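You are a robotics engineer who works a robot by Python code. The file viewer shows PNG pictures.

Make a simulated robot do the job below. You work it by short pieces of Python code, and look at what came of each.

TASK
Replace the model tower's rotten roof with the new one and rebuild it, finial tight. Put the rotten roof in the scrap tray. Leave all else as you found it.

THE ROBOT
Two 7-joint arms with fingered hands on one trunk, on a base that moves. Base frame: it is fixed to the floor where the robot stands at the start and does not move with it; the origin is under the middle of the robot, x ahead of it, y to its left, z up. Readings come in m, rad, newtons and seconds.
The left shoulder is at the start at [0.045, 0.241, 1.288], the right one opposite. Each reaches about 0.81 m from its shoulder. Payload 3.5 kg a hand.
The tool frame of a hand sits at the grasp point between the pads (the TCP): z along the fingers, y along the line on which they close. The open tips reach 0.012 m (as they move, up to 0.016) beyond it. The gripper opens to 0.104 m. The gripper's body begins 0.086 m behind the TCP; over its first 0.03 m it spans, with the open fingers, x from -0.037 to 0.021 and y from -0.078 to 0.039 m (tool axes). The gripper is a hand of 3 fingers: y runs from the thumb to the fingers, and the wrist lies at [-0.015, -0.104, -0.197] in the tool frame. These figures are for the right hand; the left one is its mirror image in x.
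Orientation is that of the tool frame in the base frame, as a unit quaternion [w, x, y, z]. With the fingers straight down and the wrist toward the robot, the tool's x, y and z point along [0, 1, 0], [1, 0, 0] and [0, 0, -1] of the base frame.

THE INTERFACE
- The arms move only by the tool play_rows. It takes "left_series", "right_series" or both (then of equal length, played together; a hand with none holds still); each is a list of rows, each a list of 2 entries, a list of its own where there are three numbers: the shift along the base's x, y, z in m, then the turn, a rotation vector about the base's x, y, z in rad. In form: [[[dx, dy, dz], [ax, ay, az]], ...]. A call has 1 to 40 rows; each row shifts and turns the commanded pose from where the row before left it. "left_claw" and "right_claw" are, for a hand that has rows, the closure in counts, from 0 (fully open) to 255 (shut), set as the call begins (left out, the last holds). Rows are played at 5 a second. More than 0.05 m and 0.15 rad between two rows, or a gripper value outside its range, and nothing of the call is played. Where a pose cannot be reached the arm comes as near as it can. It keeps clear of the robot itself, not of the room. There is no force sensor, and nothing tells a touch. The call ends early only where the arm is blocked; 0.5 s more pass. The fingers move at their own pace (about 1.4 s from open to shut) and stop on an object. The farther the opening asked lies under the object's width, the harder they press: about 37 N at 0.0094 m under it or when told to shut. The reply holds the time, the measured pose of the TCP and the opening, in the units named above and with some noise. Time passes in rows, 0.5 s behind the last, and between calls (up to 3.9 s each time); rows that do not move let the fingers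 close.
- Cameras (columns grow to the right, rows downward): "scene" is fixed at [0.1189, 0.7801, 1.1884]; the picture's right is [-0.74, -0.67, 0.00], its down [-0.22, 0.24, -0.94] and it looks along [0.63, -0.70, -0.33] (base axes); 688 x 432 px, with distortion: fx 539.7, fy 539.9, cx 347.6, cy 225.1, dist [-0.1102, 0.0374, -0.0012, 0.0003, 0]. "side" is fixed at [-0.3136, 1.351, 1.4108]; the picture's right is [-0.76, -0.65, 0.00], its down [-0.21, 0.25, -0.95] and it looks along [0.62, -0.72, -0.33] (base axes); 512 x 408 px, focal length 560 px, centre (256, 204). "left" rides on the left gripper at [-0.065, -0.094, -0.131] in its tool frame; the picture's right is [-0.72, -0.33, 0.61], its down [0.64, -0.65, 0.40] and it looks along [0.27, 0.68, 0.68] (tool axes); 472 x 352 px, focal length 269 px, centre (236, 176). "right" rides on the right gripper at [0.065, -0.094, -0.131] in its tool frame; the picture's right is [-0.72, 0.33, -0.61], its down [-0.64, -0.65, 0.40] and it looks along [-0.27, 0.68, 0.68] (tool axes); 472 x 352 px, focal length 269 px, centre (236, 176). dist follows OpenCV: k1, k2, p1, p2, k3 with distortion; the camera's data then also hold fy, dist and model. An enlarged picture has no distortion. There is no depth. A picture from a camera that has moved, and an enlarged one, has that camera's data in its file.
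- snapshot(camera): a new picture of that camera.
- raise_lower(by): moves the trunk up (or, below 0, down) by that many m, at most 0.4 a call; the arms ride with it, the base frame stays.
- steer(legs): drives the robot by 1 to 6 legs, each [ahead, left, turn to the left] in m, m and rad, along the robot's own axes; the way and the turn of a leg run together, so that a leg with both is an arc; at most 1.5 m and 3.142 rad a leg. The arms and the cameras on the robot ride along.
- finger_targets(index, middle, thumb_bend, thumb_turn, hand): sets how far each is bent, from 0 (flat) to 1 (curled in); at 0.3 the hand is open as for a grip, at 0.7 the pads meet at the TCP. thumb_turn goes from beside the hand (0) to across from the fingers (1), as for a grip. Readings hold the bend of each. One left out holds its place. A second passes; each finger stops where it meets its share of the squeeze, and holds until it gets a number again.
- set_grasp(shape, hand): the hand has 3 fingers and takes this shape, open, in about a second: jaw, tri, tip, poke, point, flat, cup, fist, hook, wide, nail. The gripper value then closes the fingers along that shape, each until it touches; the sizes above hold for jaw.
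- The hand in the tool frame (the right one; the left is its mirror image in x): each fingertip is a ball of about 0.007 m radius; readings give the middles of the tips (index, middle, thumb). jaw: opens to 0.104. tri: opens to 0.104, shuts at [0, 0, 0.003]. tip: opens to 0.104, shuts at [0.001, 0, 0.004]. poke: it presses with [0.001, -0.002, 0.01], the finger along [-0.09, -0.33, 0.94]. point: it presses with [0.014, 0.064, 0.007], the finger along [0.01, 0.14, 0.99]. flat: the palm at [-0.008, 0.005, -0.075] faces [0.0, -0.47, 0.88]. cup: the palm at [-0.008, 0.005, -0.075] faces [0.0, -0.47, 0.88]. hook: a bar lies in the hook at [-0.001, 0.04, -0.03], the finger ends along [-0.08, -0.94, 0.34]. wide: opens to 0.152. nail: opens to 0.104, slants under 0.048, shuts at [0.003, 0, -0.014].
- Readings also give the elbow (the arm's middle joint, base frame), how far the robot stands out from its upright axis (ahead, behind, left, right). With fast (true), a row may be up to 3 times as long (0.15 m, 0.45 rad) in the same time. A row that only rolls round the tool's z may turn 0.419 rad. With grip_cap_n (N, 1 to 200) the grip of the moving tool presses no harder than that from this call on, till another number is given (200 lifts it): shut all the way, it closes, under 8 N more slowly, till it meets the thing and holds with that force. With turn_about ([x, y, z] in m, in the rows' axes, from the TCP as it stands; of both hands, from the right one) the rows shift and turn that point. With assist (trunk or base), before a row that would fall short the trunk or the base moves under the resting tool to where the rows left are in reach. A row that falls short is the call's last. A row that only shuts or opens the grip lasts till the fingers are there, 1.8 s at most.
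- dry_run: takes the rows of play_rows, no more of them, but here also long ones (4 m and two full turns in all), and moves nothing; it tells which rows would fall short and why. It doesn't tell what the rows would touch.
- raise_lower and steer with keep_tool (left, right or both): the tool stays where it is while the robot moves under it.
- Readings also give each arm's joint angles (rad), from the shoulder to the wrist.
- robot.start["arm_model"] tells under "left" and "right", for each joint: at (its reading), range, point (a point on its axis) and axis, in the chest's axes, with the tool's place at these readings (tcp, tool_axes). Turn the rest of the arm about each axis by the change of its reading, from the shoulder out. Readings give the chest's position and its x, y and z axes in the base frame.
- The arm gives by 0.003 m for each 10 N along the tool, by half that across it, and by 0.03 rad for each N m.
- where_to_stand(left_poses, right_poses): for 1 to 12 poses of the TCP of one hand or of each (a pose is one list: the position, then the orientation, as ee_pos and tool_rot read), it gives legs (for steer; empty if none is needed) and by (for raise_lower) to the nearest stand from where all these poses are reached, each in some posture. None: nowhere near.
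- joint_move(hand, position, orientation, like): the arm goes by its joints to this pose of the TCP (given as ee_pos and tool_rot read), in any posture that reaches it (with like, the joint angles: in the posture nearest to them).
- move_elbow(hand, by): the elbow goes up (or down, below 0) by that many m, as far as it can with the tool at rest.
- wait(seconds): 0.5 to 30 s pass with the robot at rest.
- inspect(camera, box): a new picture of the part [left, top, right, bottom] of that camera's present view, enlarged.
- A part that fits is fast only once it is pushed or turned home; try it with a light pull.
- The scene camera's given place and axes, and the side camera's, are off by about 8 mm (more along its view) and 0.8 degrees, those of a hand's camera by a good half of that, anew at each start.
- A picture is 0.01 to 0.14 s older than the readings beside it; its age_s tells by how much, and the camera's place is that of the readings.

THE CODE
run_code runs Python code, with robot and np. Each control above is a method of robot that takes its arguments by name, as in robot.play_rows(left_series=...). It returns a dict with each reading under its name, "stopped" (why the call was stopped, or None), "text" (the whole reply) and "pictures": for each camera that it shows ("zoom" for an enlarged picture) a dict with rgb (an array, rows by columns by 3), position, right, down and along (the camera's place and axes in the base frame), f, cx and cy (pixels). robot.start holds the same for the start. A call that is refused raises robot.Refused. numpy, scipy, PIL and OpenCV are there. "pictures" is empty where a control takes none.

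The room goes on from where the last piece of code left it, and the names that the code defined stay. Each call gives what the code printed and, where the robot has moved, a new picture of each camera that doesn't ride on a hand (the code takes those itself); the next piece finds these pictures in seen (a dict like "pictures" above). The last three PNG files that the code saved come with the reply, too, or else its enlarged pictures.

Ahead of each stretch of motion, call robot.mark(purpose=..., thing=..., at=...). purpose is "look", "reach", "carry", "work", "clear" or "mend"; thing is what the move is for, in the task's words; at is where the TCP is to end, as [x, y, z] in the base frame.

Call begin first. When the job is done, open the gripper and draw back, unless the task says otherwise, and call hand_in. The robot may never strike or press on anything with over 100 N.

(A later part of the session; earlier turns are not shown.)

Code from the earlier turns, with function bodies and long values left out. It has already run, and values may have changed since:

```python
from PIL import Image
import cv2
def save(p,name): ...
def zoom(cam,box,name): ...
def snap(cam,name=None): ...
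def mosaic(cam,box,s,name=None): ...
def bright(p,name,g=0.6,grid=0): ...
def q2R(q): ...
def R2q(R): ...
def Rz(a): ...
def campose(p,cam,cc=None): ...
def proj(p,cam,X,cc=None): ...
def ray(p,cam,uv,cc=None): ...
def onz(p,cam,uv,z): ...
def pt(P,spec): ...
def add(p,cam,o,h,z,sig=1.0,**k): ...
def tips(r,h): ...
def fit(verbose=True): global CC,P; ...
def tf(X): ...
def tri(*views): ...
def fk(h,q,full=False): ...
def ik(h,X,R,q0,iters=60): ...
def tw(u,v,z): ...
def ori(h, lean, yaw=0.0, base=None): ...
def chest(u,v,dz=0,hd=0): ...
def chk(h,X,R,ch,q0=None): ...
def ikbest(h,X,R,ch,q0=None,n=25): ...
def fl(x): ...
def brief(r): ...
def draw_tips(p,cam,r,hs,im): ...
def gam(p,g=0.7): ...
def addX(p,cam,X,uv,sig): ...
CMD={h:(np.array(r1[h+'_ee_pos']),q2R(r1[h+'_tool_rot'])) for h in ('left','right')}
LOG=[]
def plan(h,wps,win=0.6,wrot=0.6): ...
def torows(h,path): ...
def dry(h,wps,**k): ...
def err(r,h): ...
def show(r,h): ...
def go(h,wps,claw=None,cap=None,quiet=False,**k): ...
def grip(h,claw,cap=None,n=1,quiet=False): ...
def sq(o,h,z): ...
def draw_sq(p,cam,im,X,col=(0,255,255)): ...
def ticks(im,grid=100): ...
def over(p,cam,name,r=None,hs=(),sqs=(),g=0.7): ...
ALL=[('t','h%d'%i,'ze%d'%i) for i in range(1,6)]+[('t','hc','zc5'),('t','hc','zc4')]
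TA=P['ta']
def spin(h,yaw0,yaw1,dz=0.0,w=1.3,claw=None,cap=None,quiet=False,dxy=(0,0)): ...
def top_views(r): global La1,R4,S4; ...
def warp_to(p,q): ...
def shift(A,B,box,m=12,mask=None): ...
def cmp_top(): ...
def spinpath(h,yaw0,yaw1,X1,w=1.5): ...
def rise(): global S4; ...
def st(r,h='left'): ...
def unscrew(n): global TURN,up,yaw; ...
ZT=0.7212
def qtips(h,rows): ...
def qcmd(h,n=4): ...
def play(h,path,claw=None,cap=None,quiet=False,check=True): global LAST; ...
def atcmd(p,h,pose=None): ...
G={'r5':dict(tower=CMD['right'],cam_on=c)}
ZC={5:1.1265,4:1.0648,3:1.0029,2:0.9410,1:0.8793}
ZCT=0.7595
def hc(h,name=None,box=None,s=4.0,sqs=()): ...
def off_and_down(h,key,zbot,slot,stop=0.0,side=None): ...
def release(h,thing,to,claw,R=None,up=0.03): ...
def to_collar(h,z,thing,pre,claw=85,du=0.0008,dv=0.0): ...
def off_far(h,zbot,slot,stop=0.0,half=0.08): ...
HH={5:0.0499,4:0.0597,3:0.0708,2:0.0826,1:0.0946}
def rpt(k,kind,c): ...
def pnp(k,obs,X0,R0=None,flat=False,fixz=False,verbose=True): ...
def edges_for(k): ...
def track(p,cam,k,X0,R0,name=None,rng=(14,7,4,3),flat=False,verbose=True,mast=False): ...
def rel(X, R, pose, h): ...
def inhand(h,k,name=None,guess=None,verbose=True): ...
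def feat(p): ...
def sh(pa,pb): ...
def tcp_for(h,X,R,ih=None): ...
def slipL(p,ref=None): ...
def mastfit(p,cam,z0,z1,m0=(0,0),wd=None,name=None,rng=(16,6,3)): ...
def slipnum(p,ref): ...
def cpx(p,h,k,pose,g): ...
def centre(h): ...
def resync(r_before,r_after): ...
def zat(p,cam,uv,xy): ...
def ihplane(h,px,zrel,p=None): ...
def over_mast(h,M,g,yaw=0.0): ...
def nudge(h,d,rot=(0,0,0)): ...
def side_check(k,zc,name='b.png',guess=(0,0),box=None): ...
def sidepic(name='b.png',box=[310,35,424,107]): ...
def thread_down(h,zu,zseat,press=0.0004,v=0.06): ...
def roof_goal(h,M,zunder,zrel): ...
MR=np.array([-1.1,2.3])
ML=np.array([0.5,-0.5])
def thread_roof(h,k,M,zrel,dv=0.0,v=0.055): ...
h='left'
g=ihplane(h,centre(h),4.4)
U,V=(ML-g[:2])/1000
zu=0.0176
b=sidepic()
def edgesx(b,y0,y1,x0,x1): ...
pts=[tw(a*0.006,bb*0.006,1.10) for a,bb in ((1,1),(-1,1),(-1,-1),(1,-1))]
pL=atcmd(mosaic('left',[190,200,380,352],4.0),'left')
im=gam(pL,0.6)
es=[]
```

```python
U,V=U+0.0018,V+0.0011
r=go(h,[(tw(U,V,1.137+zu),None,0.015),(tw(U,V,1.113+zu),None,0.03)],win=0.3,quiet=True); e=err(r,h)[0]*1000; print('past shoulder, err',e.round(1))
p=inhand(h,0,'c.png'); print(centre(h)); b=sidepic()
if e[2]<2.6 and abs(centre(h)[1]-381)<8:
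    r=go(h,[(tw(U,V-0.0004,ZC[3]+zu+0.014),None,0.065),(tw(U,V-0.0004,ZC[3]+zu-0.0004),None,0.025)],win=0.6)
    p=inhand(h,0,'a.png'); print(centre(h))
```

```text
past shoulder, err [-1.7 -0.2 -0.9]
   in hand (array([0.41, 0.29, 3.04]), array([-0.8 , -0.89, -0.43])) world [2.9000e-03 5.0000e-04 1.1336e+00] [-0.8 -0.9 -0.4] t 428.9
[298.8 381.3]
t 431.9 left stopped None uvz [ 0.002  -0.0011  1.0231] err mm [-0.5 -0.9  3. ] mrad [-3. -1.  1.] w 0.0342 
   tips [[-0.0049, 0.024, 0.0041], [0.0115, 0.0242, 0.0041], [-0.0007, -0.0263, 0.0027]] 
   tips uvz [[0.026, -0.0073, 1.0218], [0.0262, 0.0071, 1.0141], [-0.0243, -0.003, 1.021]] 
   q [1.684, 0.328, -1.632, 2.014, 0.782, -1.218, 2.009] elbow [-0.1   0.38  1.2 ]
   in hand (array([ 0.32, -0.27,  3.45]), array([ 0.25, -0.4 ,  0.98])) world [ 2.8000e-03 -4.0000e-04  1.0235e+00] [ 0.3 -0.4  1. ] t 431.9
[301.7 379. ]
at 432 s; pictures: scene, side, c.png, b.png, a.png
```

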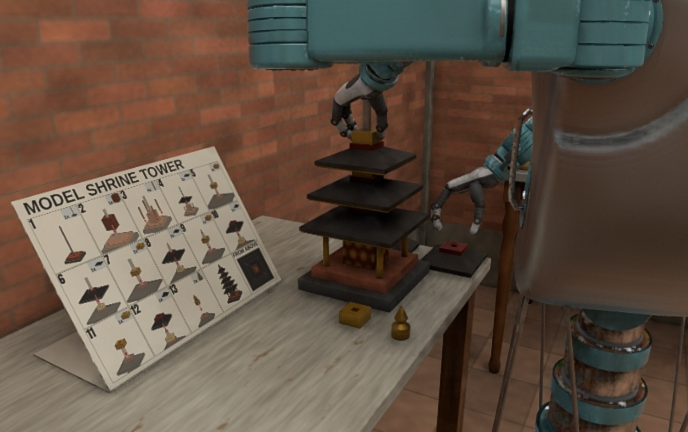

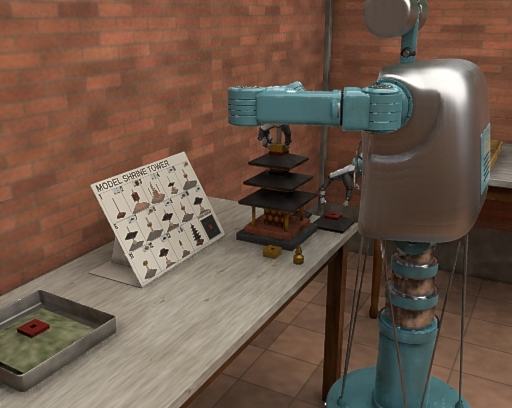

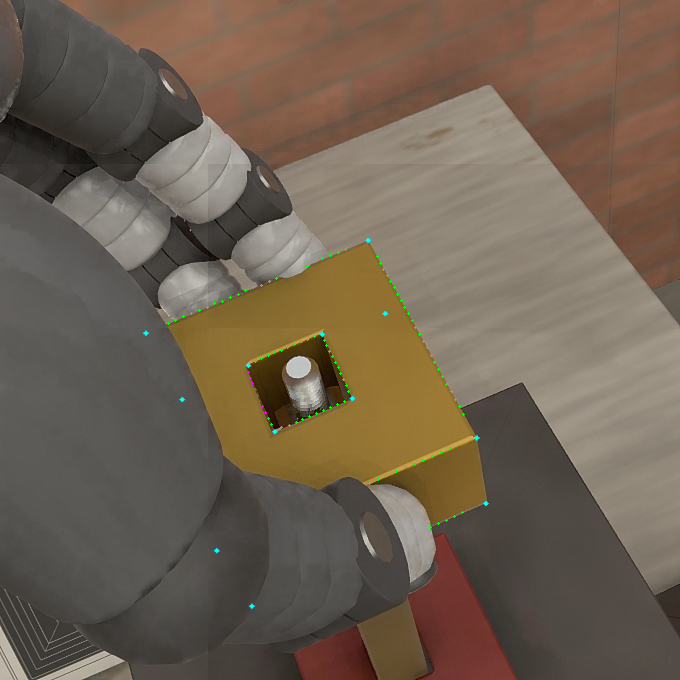

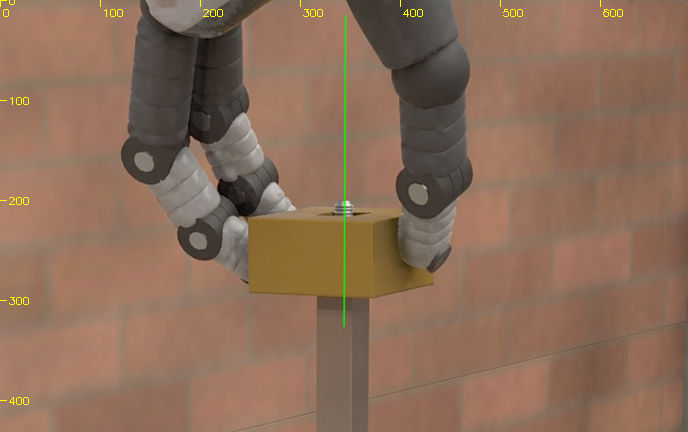

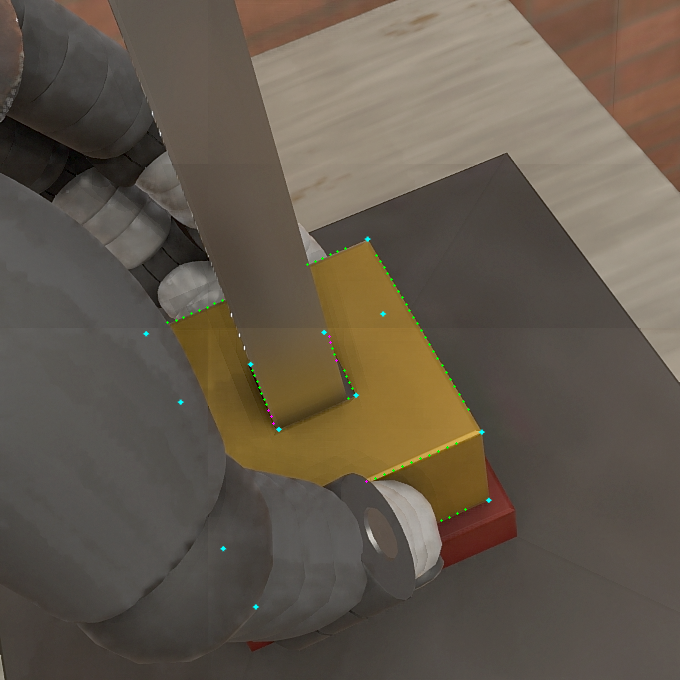

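```python
h='left'; X=tf(CMD[h][0]); hov=tw(-0.055,0.158,0.80)
robot.mark(purpose='clear',thing='spacer 3',at=fl(hov))
path=[CMD[h]]*2+plan(h,[(tw(X[0],X[1]+0.008,X[2]+0.012),None,0.05),(tw(-0.005,0.09,1.045),None,0.13),(tw(-0.035,0.165,1.0),ori(h,28),0.16),(hov,None,0.17)],win=0.6)
r=play(h,path,claw=100)
p=hc(h,None,box=[150,150,340,350],s=4.0)
X,R=track(p,h,0,tw(-0.055,0.152,ZT+0.022),Rz(TA),'b.png',flat=True); G['s4']['X'],G['s4']['R']=X,R
h='right'
robot.mark(purpose='reach',thing='roof 4',at=fl(tw(-0.1255,-0.169,0.758)))
r=robot.set_grasp(shape='tip',hand='right'); LAST=r; show(r,h)
p=hc(h,None,box=[120,130,340,350],s=4.0)
X,R=track(p,h,4,tw(-0.1273,-0.1676,ZCT+0.002),G['r4']['R'],'a.png',flat=True)
b=mosaic('scene',[310,100,424,200],5.0); over(b,'scene','c.png',None,[],ALL)
```

```text
t 437.1 left stopped None uvz [-0.0565  0.157   0.7975] err mm [-1.5 -1.  -2.5] mrad [-0. -2.  1.] w 0.0645 
   tips [[-0.0058, 0.039, 0.004], [0.0117, 0.0381, 0.0039], [0.0007, -0.0396, 0.0028]] 
   tips uvz [[-0.0174, 0.15, 0.7968], [-0.0183, 0.1655, 0.7886], [-0.096, 0.1563, 0.7946]] 
   q [1.124, 0.819, -1.847, 2.094, 0.012, -0.859, 2.075] elbow [-0.21  0.51  1.08]
  uvz [-0.0526  0.1521  0.7442] rot [ 0.   -0.    0.19] inl 88 / 94
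t 438.0 right stopped None uvz [-0.1275 -0.1714  0.8034] err mm [-0.3  0.6 -1.6] mrad [-1.  6.  2.] w 0.0921 
   tips [[0.0, 0.0582, 0.0023], [-0.0087, -0.0036, -0.0422], [0.0006, -0.0594, 0.0018]] 
   tips uvz [[-0.0693, -0.1702, 0.801], [-0.1308, -0.1989, 0.8366], [-0.1869, -0.1701, 0.8024]] 
   q [0.307, 1.405, -1.121, 2.238, -0.101, -0.433, 1.881] elbow [-0.36 -0.46  1.13]
  uvz [-0.1276 -0.1677  0.7619] rot [-0.08 -0.38 -0.96] inl 151 / 156
at 441 s; pictures: scene, side, b.png, a.png, c.png
```

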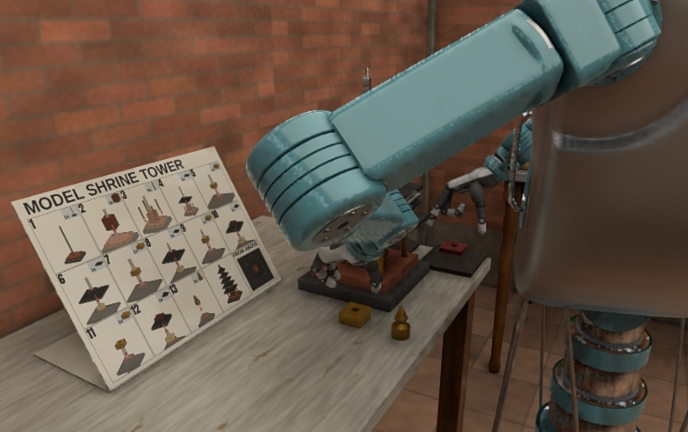

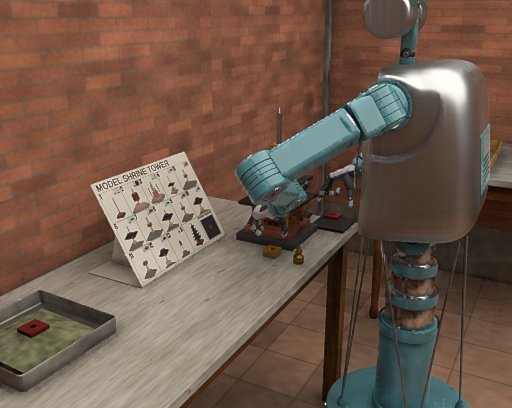

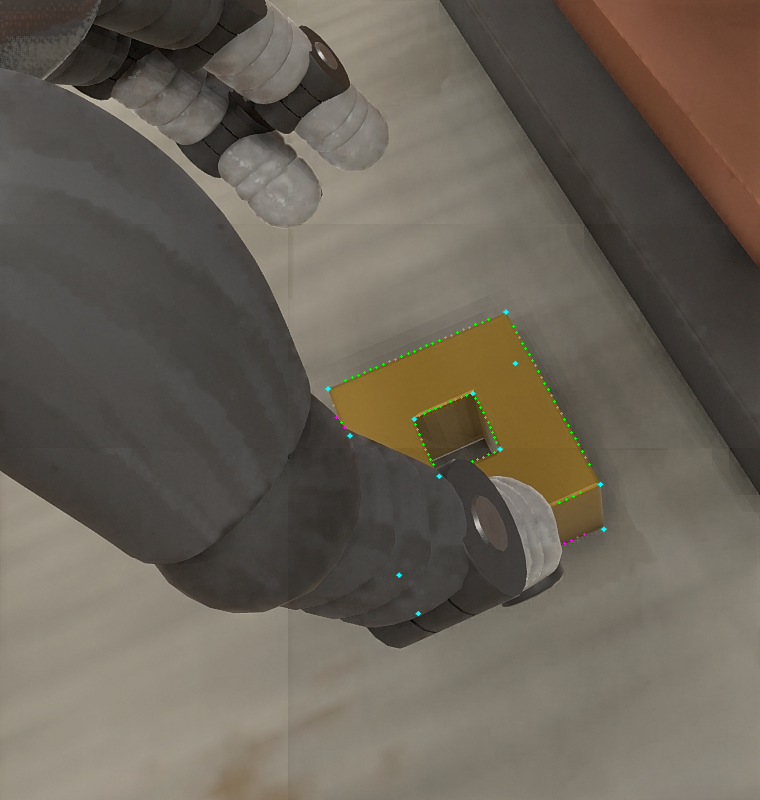

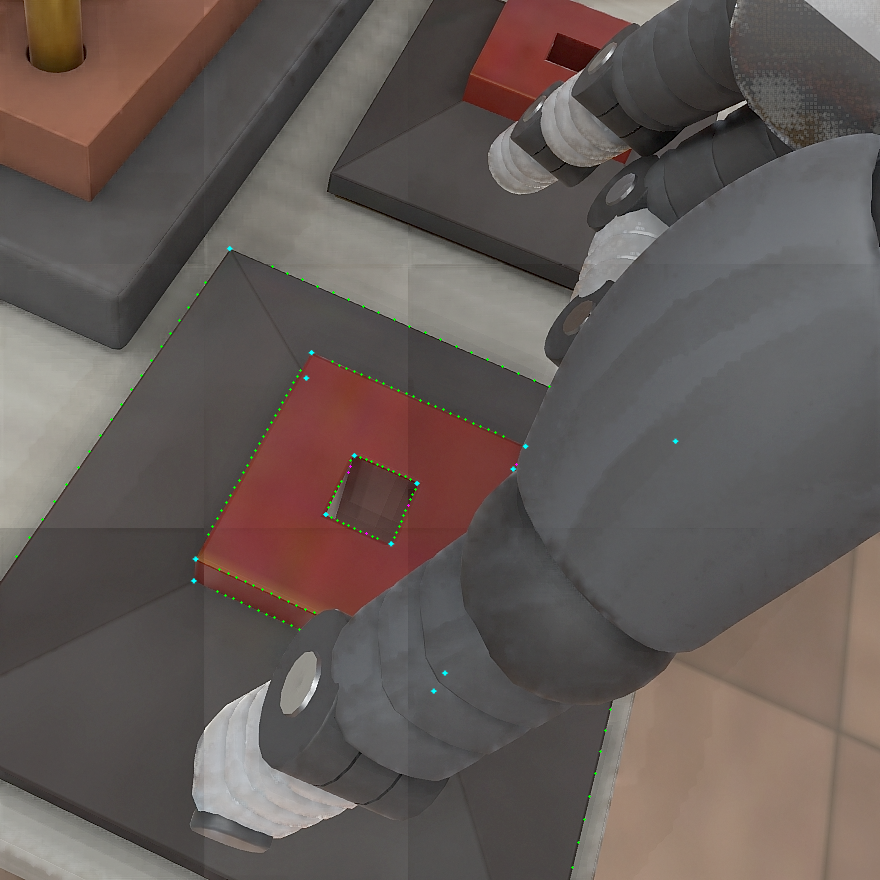

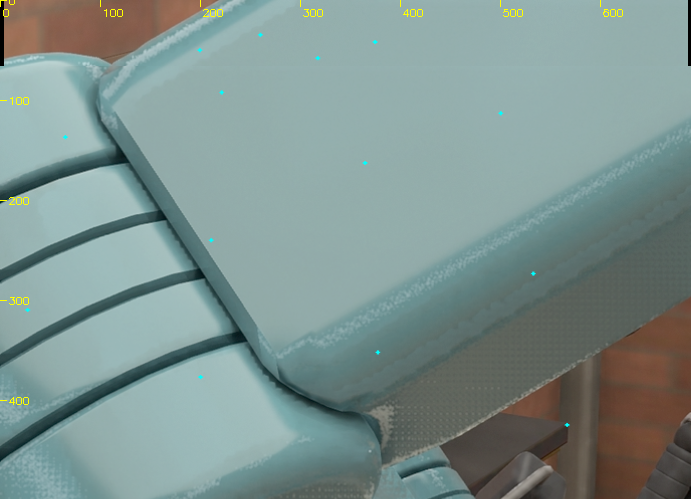

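```python
h='right'; Rr=ori(h,28,-0.9)
r=go(h,[(tw(-0.126,-0.170,0.778),Rr,0.06),(tw(-0.126,-0.1695,0.758),None,0.04)],claw=85,win=0.5)
r=grip(h,255,cap=22,n=10)
robot.mark(purpose='carry',thing='roof 4',at=fl(tw(0,0,1.0638)))
r=go(h,[(tw(-0.126,-0.1695,0.783),None,0.04)],win=0.4)
p=inhand(h,4,'a.png',guess=([-2,2.5,1],[0,0,0])); print(centre(h), ihplane(h,centre(h),1.0))
```

```text
t 444.9 right stopped None uvz [-0.1257 -0.1705  0.7574] err mm [ 0.3 -1.  -0.6] mrad [-0.  6. -3.] w 0.0707 
   tips [[0.0, 0.0425, 0.0035], [-0.0098, -0.004, -0.0474], [0.0001, -0.043, 0.0027]] 
   tips uvz [[-0.0832, -0.1697, 0.754], [-0.1301, -0.2014, 0.7947], [-0.1687, -0.1684, 0.7553]] 
   q [0.295, 1.278, -1.175, 2.082, -0.262, -0.412, 1.983] elbow [-0.36 -0.45  1.1 ]
t 448.1 right stopped None uvz [-0.1234 -0.1678  0.7607] err mm [2.6 1.7 2.7] mrad [ 2. -4.  3.] w 0.0359 
   tips [[-0.0003, 0.0229, 0.0039], [-0.0084, -0.0033, -0.0569], [-0.0007, -0.0335, 0.0019]] 
   tips uvz [[-0.1005, -0.1665, 0.7572], [-0.1273, -0.202, 0.8069], [-0.1569, -0.1671, 0.7586]] 
   q [0.286, 1.278, -1.164, 2.087, -0.281, -0.408, 1.993] elbow [-0.36 -0.45  1.1 ]
t 449.8 right stopped None uvz [-0.1261 -0.1698  0.7831] err mm [-0.1 -0.3  0.1] mrad [ 0.  7. -4.] w 0.037 
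   tips [[-0.0005, 0.0242, 0.0039], [-0.0097, -0.0017, -0.0589], [-0.0008, -0.0328, 0.0035]] 
   tips uvz [[-0.1019, -0.1688, 0.7793], [-0.1282, -0.2059, 0.8306], [-0.1589, -0.1682, 0.7799]] 
   q [0.319, 1.342, -1.175, 2.171, -0.195, -0.442, 1.953] elbow [-0.36 -0.46  1.12]
   in hand (array([-4.75,  1.11,  0.44]), array([ 0.72,  1.08, -1.17])) world [-0.1307 -0.1683  0.7834] [ 0.7  1.1 -2.1] t 449.8
[303.5 406.8] [-5.09724842  1.10457744  1.        ]
at 450 s; pictures: scene, side, a.png
```

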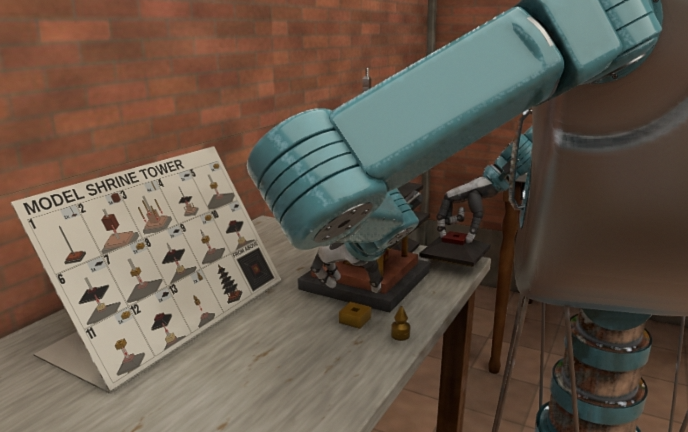

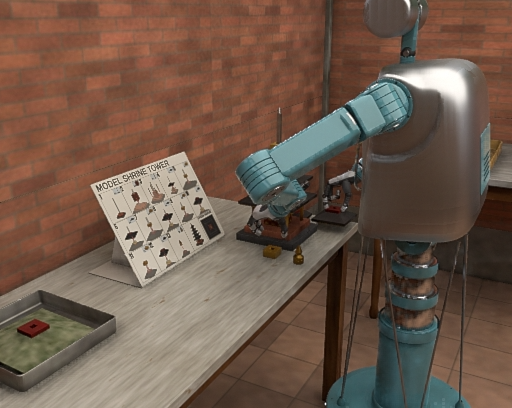

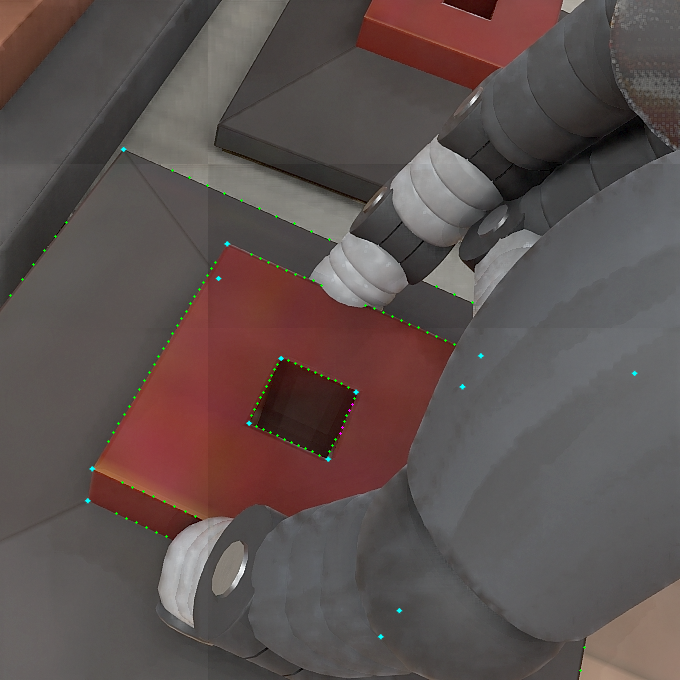

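```python
c0=centre(h)
Xt,Rt=roof_goal(h,MR,1.144,0.6); T=tf(Xt); print(T)
r=go(h,[(tw(-0.118,-0.178,0.85),None,0.10),(tw(-0.04,-0.175,1.09),Rt,0.15),(tw(-0.01,-0.135,1.20),None,0.15),(tw(T[0],T[1]-0.012,1.20),None,0.12),(Xt,None,0.04)],win=0.7)
p=inhand(h,4,'a.png'); print(c0,centre(h), ihplane(h,centre(h),0.6)); b=sidepic(box=[310,25,424,97])
```

```text
[0.00378023 0.00127866 1.18300511]
t 455.6 right stopped None uvz [0.0033 0.0015 1.1828] err mm [-0.5  0.2 -0.2] mrad [4. 9. 1.] w 0.035 
   tips [[-0.0005, 0.0242, 0.0039], [-0.0097, -0.0017, -0.0589], [-0.0022, -0.0323, 0.0038]] 
   tips uvz [[0.0275, 0.0034, 1.1794], [0.0019, -0.0344, 1.2305], [-0.0289, 0.0006, 1.1781]] 
   q [1.536, 0.639, -0.838, 2.135, 1.197, -1.635, 1.454] elbow [-0.13 -0.33  1.19]
   in hand (array([-4.12,  0.1 ,  0.17]), array([0.85, 0.75, 0.71])) world [-3.0000e-04  1.3000e-03  1.1831e+00] [ 0.1 -0.3  1.9] t 455.6
[303.5 406.8] [310.5 407. ] [-4.39039632  0.09424807  0.6       ]
at 456 s; pictures: scene, side, a.png, b.png
```

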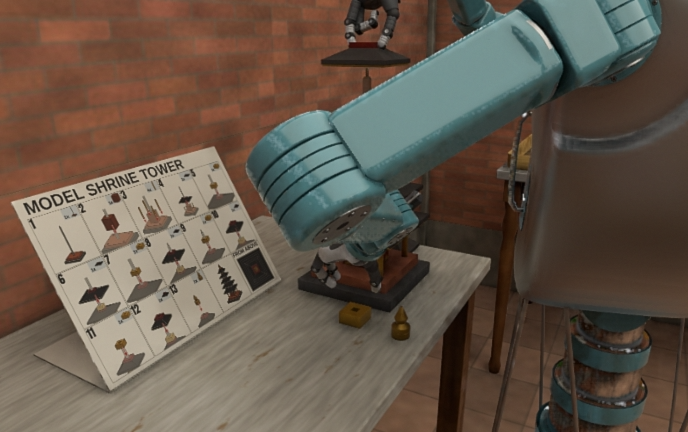

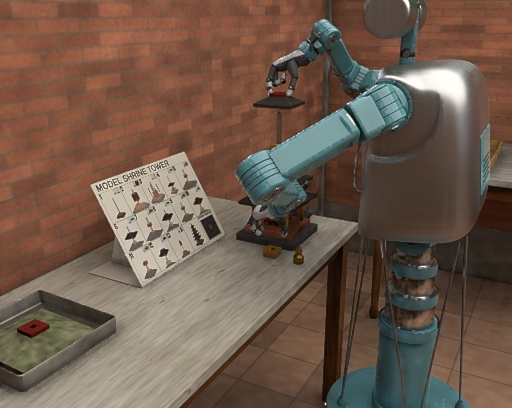

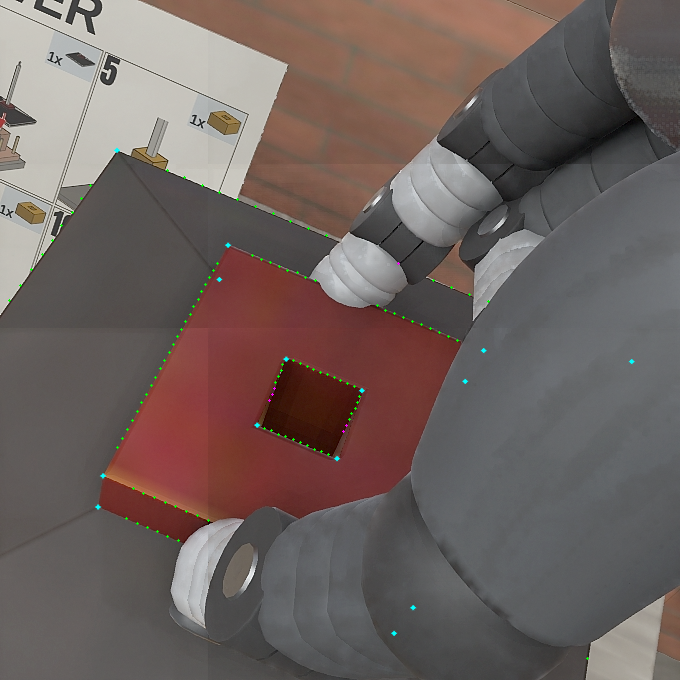

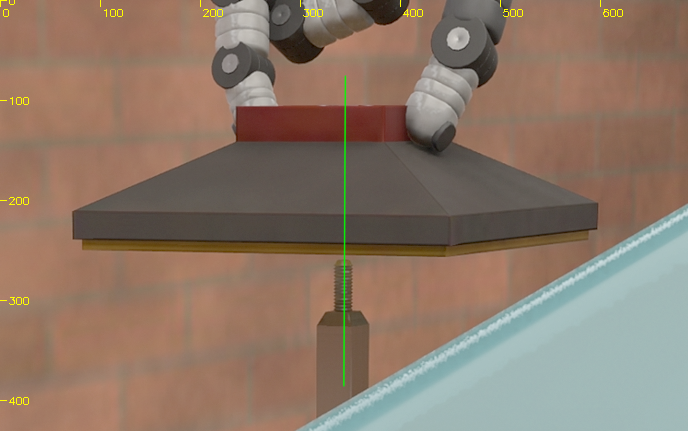

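```python
print(edgesx(b,218,228,40,640)); print(edgesx(b,340,370,290,380)); print(edgesx(b,112,120,220,460))
for c,yw in (([0,0],0),([0,0],1.9)):
    Rr=Rz(TA+np.radians(yw))
    pts=[tw(c[0],c[1],1.151)+Rr@np.array([a*HH[4],bb*HH[4],0]) for a,bb in ((1,1),(-1,1),(-1,-1),(1,-1))]
    print(c,yw,proj(b,'scene',pts).round(1).tolist())
    pts=[tw(c[0],c[1],1.18)+Rr@np.array([a*.0238,bb*.0238,0]) for a,bb in ((1,1),(-1,1),(-1,-1),(1,-1))]
    print(c,yw,proj(b,'scene',pts).round(1).tolist())
Xt,Rt=roof_goal(h,MR,1.139,0.6); print(tf(Xt),tf(CMD[h][0]))
```

```text
[(72, 112), (450, 12), (597, 63)]
[(316, 47), (352, 9), (368, 64)]
[(233, 24), (235, 121), (238, 15), (385, 12), (403, 13), (406, 72), (410, 10), (413, 15), (418, 13), (430, 8), (450, 12), (457, 50)]
[0, 0] 0 [[72.1, 218.1], [439.1, 225.3], [604.1, 206.7], [263.6, 201.2]]
[0, 0] 0 [[236.7, 112.2], [381.1, 112.4], [450.8, 109.5], [310.7, 109.3]]
[0, 0] 1.9 [[74.5, 218.5], [448.5, 225.1], [600.4, 206.3], [255.4, 201.3]]
[0, 0] 1.9 [[237.8, 112.2], [384.7, 112.4], [449.5, 109.4], [307.3, 109.4]]
[0.0032963  0.00214285 1.17795938] [0.00378023 0.00127866 1.18300511]
at 456 s; pictures: none, as the robot has not moved
```

```python
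r=thread_roof('right',4,MR+np.array([0.2,-0.4]),0.6,dv=0.0)
b=sidepic(box=[310,60,424,132])
```

```text
stud in, err [-0.1  0.1 -0.7]
   in hand (array([-4.24,  0.57,  0.35]), array([ 1.15,  1.08, -0.35])) world [-7.0000e-04  2.4000e-03  1.1672e+00] [ 0.3  0.3 -1.1] t 457.0
past shoulder, err [-1.5 -0.4 -1.8]
   in hand (array([-4.21,  0.59,  0.31]), array([ 0.9 ,  1.03, -0.28])) world [-7.0000e-04  2.4000e-03  1.1492e+00] [ 0.1  0.3 -1. ] t 458.2
[307.6 405.8]
t 461.3 right stopped None uvz [0.0048 0.002  1.0657] err mm [1.3 0.3 1.9] mrad [9. 2. 1.] w 0.0353 
   tips [[-0.0005, 0.0242, 0.0039], [-0.0097, -0.0017, -0.0589], [-0.0003, -0.032, 0.0031]] 
   tips uvz [[0.029, 0.0031, 1.0623], [0.0021, -0.0339, 1.1133], [-0.0272, 0.0035, 1.0625]] 
   q [1.258, 0.728, -0.977, 2.267, 0.901, -1.456, 1.51] elbow [-0.17 -0.35  1.12]
   in hand (array([-4.39,  0.38,  0.39]), array([ 0.36,  1.09, -0.02])) world [-9.0000e-04  2.2000e-03  1.0641e+00] [-0.5  0.3 -0.7] t 461.3
[308.6 407. ]
at 461 s; pictures: scene, side, c.png, a.png, b.png
```

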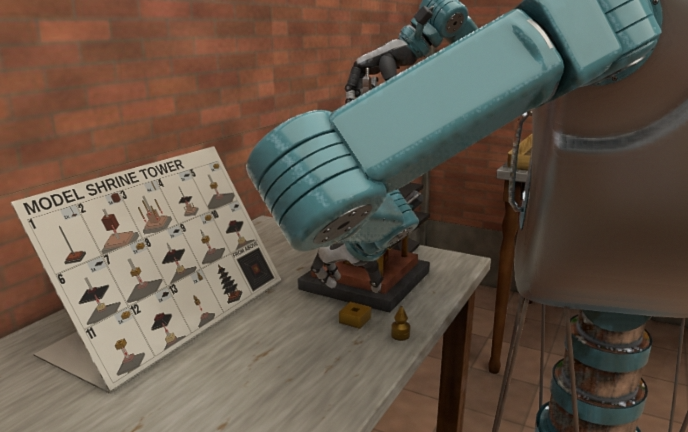

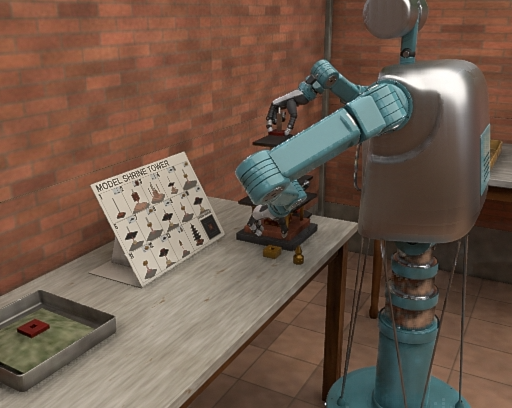

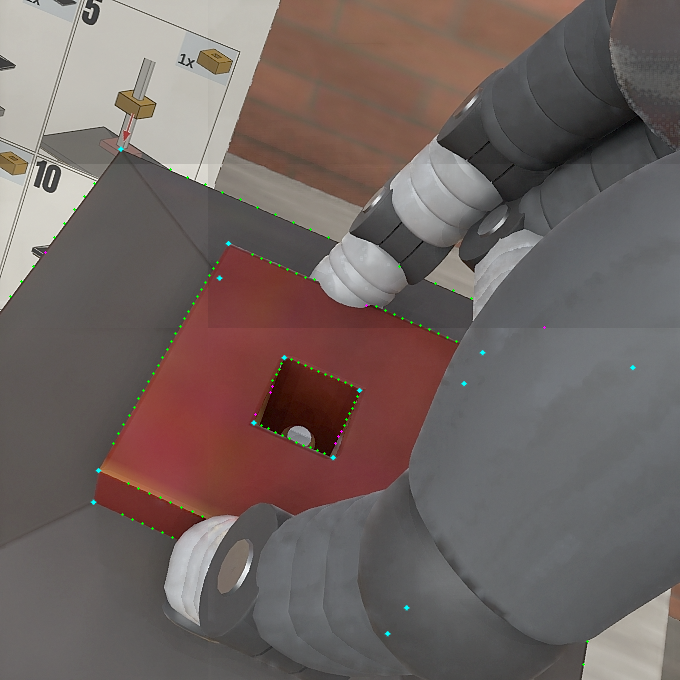

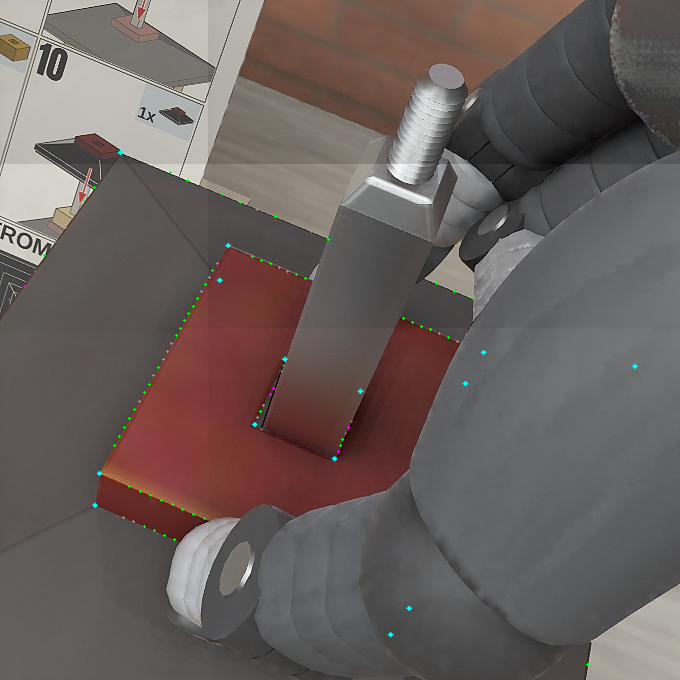

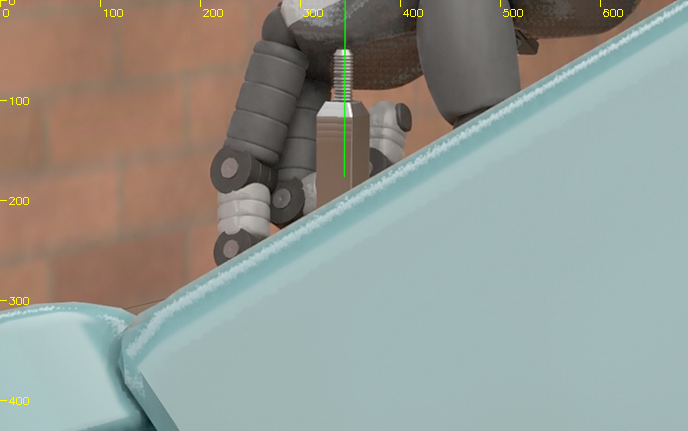

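```python
h='right'; X=tf(CMD[h][0]); hov=tw(0.0205,-0.173,0.80)
robot.mark(purpose='clear',thing='roof 4',at=fl(hov))
path=[CMD[h]]*2+plan(h,[(tw(X[0],X[1]-0.008,X[2]+0.013),None,0.05),(tw(0.008,-0.09,1.09),None,0.13),(tw(0.02,-0.175,1.03),ori(h,28),0.17),(hov,None,0.18)],win=0.6)
r=play(h,path,claw=85)
p=hc(h,None,box=[120,130,340,350],s=4.0)
X,R=track(p,h,5,tw(0.019,-0.169,ZCT+0.001),Rz(TA),'b.png',flat=True); G['r5']['X'],G['r5']['R']=X,R
h='left'
robot.mark(purpose='reach',thing='spacer 4',at=fl(tw(-0.0535,0.1527,0.7388)))
r=go(h,[(tw(-0.0535,0.1535,0.765),None,0.07),(tw(-0.0535,0.1527,0.7388),None,0.05)],claw=100,win=0.5)
r=grip(h,255,cap=17,n=5)
robot.mark(purpose='carry',thing='spacer 4',at=fl(tw(0,0,1.0824)))
r=go(h,[(tw(-0.0535,0.156,0.775),None,0.06)],win=0.4)
p=inhand(h,0,'a.png',guess=([-0.4,0.3,4],[0,0,0])); print(centre(h), ihplane(h,centre(h),4.4))
```

```text
t 466.7 right stopped None uvz [ 0.0198 -0.172   0.7981] err mm [-0.7  1.  -1.9] mrad [ 8.  6. -2.] w 0.0692 
   tips [[-0.0001, 0.0417, 0.0036], [-0.0091, -0.0043, -0.0464], [-0.0003, -0.0434, 0.0029]] 
   tips uvz [[0.0615, -0.1704, 0.7946], [0.0157, -0.2021, 0.8346], [-0.0236, -0.1707, 0.7957]] 
   q [0.614, 1.08, -1.03, 1.794, 0.834, -0.464, 0.979] elbow [-0.3  -0.42  1.07]
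  uvz [ 0.0183 -0.1699  0.7654] rot [-1.33  0.3   0.7 ] inl 137 / 154
t 468.6 left stopped None uvz [-0.0551  0.1531  0.7378] err mm [-1.6  0.4 -1. ] mrad [-1.  1.  3.] w 0.0645 
   tips [[-0.0058, 0.039, 0.004], [0.0117, 0.0381, 0.0039], [0.0007, -0.0396, 0.0028]] 
   tips uvz [[-0.016, 0.1462, 0.737], [-0.017, 0.1617, 0.7288], [-0.0947, 0.1523, 0.735]] 
   q [0.995, 0.733, -1.838, 1.888, -0.129, -0.763, 2.147] elbow [-0.22  0.49  1.05]
t 470.9 left stopped None uvz [-0.0549  0.1532  0.738 ] err mm [-1.4  0.5 -0.8] mrad [-2. -3.  1.] w 0.0348 
   tips [[-0.0071, 0.024, 0.0043], [0.0113, 0.023, 0.0047], [-0.0007, -0.0277, 0.003]] 
   tips uvz [[-0.0309, 0.1449, 0.7376], [-0.0319, 0.161, 0.7286], [-0.0826, 0.1511, 0.7356]] 
   q [0.997, 0.733, -1.838, 1.888, -0.129, -0.763, 2.147] elbow [-0.22  0.49  1.05]
t 472.5 left stopped None uvz [-0.0561  0.1548  0.7738] err mm [-2.6 -1.2 -1.2] mrad [-2. -3.  1.] w 0.0348 
   tips [[-0.0071, 0.024, 0.0043], [0.0113, 0.023, 0.0047], [-0.0007, -0.0277, 0.003]] 
   tips uvz [[-0.0321, 0.1465, 0.7734], [-0.0331, 0.1626, 0.7644], [-0.0838, 0.1527, 0.7714]] 
   q [1.059, 0.787, -1.826, 2.014, -0.037, -0.82, 2.086] elbow [-0.22  0.51  1.06]
   in hand (array([-1.14, -1.19,  4.66]), array([-1.09,  2.39,  0.42])) world [-0.0546  0.1548  0.7797] [-1.1  2.4  0.4] t 472.5
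[308.9 379.9] [-0.97221389 -1.20809461  4.4       ]
at 473 s; pictures: scene, side, b.png, a.png
```

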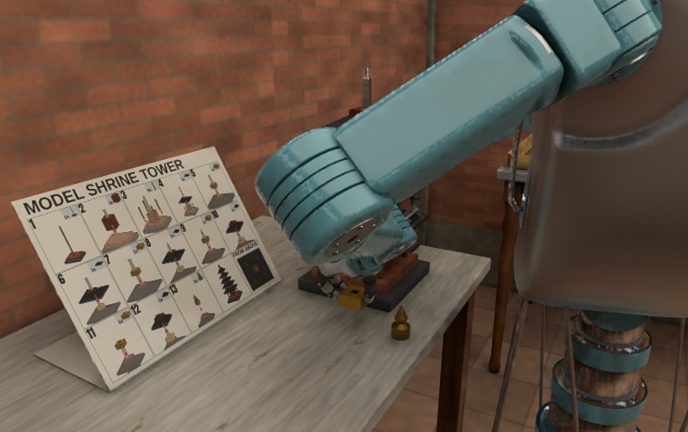

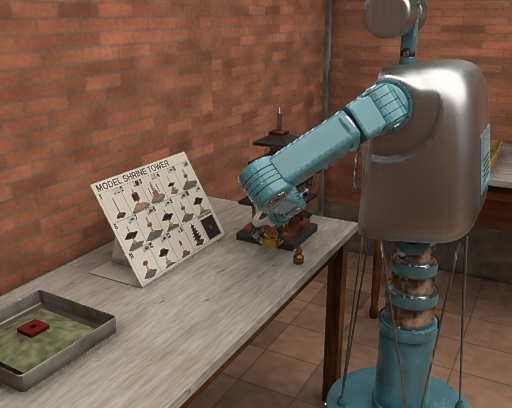

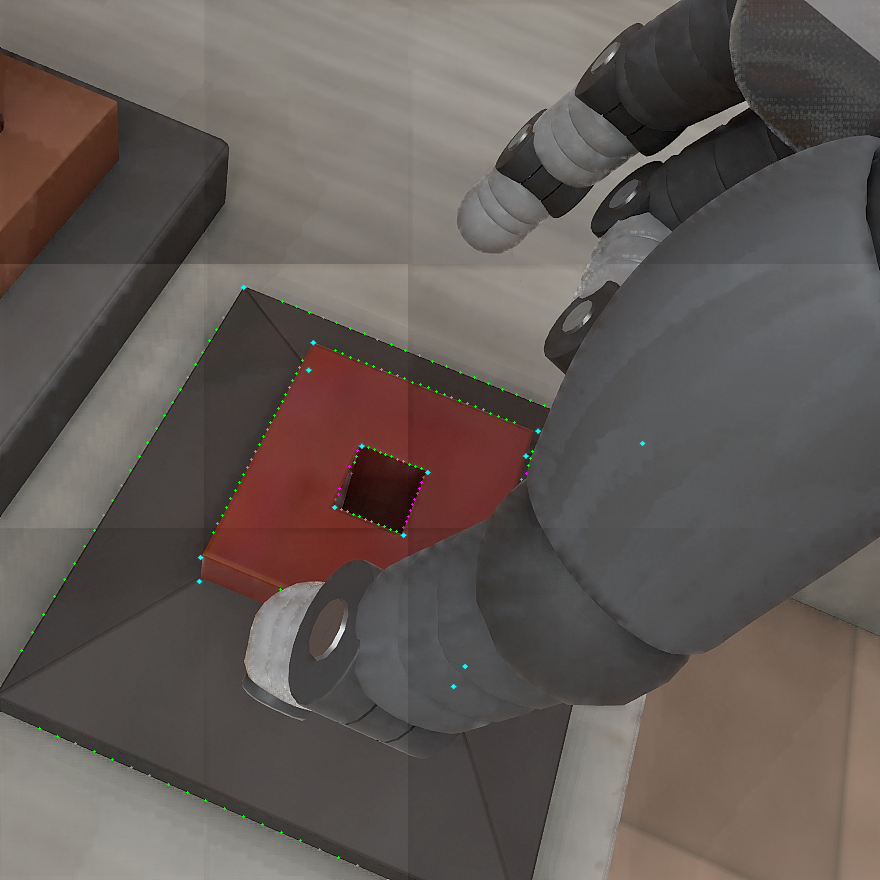

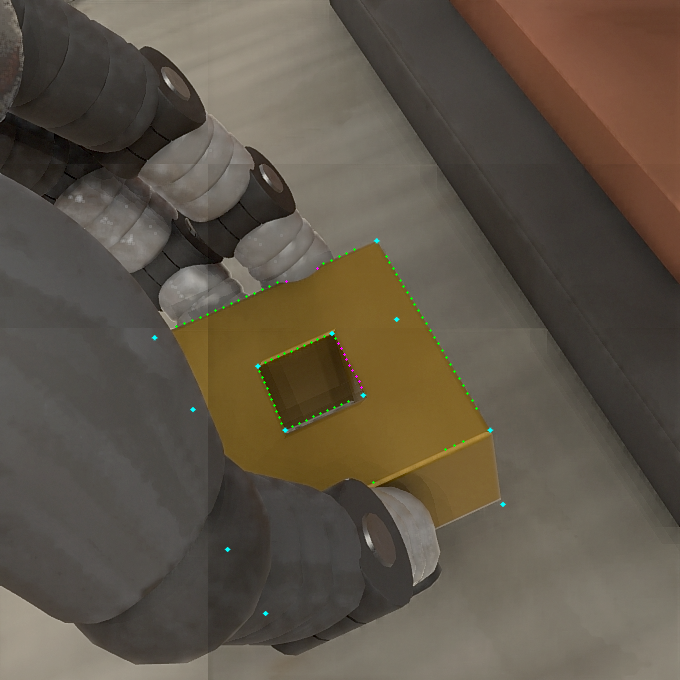

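```python
h='left'; ML2=np.array([1.8,0.4])
g=ihplane(h,centre(h),4.4); U,V=(ML2-g[:2])/1000; zu=0.0176; print(U,V)
r=go(h,[(tw(-0.025,0.16,1.0),None,0.16),(tw(0.0,0.105,1.168),None,0.16),(tw(U,V+0.012,1.172),None,0.12),(tw(U,V,1.142+zu),None,0.04)],win=0.7)
p=inhand(h,0,'a.png'); print(centre(h), ihplane(h,centre(h),4.4)); b=sidepic()
print(edgesx(b,175,186,230,470)); print(edgesx(b,300,330,290,400))
```

```text
0.002772213892569234 0.001608094612012399
t 477.3 left stopped None uvz [7.0000e-04 7.0000e-04 1.1576e+00] err mm [-2.1 -0.9 -2. ] mrad [-2. -3.  1.] w 0.0341 
   tips [[-0.0071, 0.024, 0.0043], [0.0113, 0.023, 0.0047], [-0.0016, -0.0274, 0.0025]] 
   tips uvz [[0.0247, -0.0075, 1.1572], [0.0237, 0.0085, 1.1482], [-0.0267, -0.0019, 1.1561]] 
   q [2.012, 0.332, -1.504, 1.939, 1.201, -1.253, 1.89] elbow [-0.12  0.39  1.3 ]
   in hand (array([-1.52, -1.84,  5.23]), array([0.38, 1.57, 1.33])) world [ 1.2000e-03 -2.0000e-04  1.1648e+00] [0.4 1.6 1.3] t 477.3
[312.9 378.3] [-0.98876947 -1.89314088  4.4       ]
[(237, 12), (242, 20), (245, 14), (253, 23), (379, 14), (381, 17), (415, 8), (437, 26)]
[(316, 34), (350, 28), (352, 34), (369, 62)]
at 477 s; pictures: scene, side, a.png, b.png
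```

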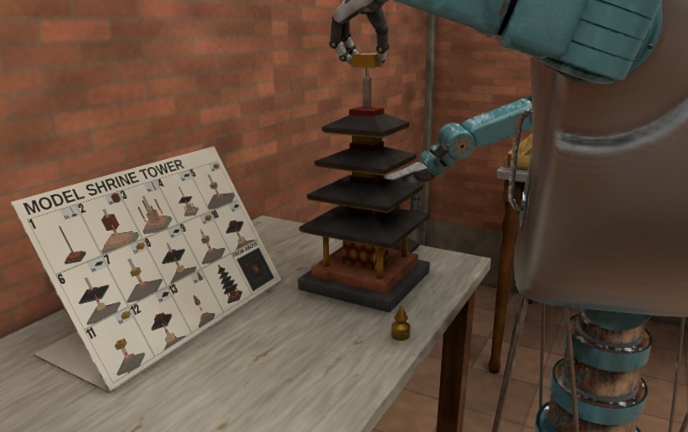

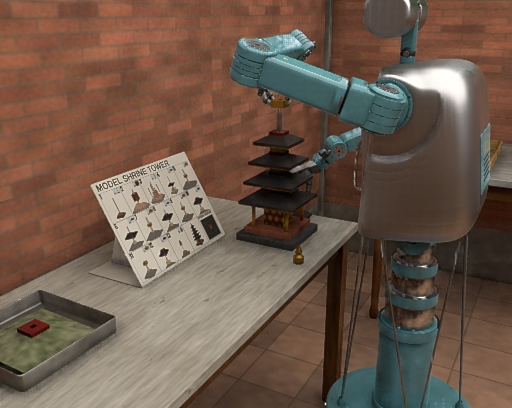

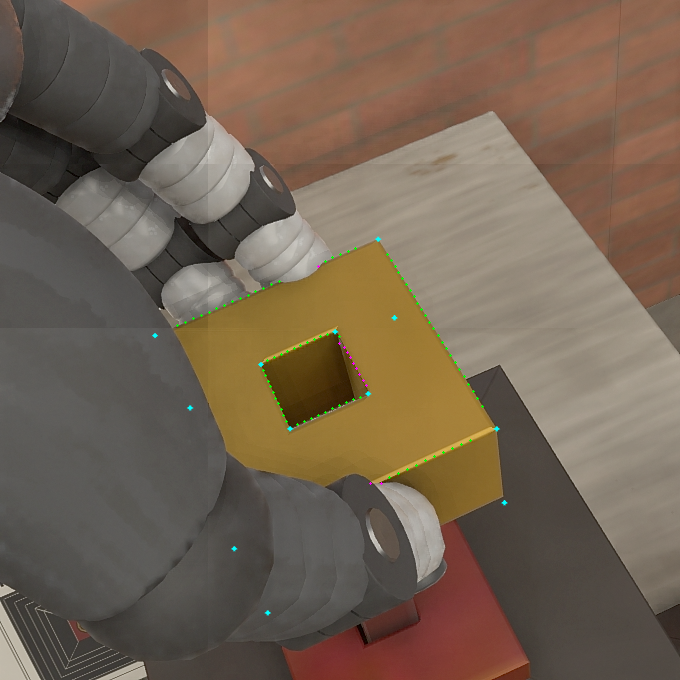

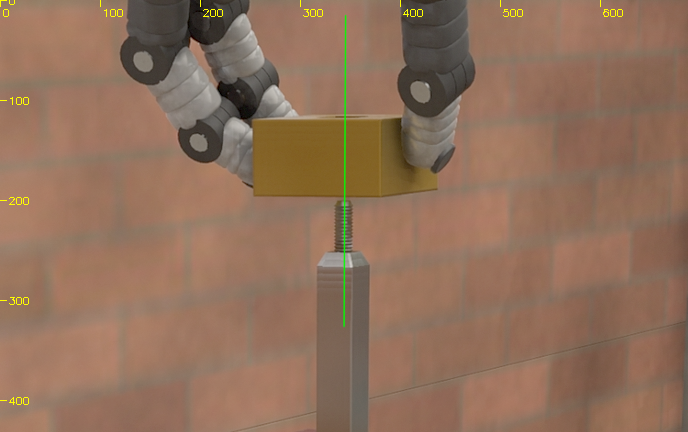

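```python
U,V=U+0.0002,V+0.0006
r=go(h,[(tw(U,V,1.137+zu),ori(h,28,-0.8),0.015),(tw(U,V,1.113+zu),None,0.03)],win=0.3,quiet=True); e=err(r,h)[0]*1000; print('past shoulder, err',e.round(1))
p=inhand(h,0,'c.png'); print(centre(h))
if e[2]<2.6 and abs(centre(h)[1]-379)<8:
    r=go(h,[(tw(U,V-0.0003,ZC[4]+zu+0.014),None,0.06),(tw(U,V-0.0003,ZC[4]+zu+0.0002),None,0.025)],win=0.6)
    p=inhand(h,0,'a.png'); print(centre(h)); b=sidepic(box=[310,60,424,132])
```

```text
past shoulder, err [-2.2 -0.  -1.3]
   in hand (array([-0.11, -1.95,  2.64]), array([-0.2 , -0.18,  1.52])) world [2.8000e-03 3.0000e-04 1.1332e+00] [-0.2 -0.2  0.7] t 479.2
[313.1 379.6]
t 481.3 left stopped None uvz [1.900e-03 8.000e-04 1.084e+00] err mm [-1.  -1.1  1.4] mrad [-4. -1. -4.] w 0.0348 
   tips [[-0.0062, 0.023, 0.0043], [0.0107, 0.0225, 0.0041], [0.0006, -0.028, 0.0029]] 
   tips uvz [[0.0248, -0.0071, 1.0832], [0.0246, 0.0079, 1.0754], [-0.0261, 0.0005, 1.0811]] 
   q [1.883, 0.344, -1.613, 2.011, 0.998, -1.185, 1.974] elbow [-0.11  0.39  1.26]
   in hand (array([-0.19, -1.62,  2.39]), array([ 0.67, -1.11,  0.5 ])) world [2.800e-03 3.000e-04 1.085e+00] [ 0.7 -1.1 -0.3] t 481.3
[311.7 381.6]
at 481 s; pictures: scene, side, c.png, a.png, b.png
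```

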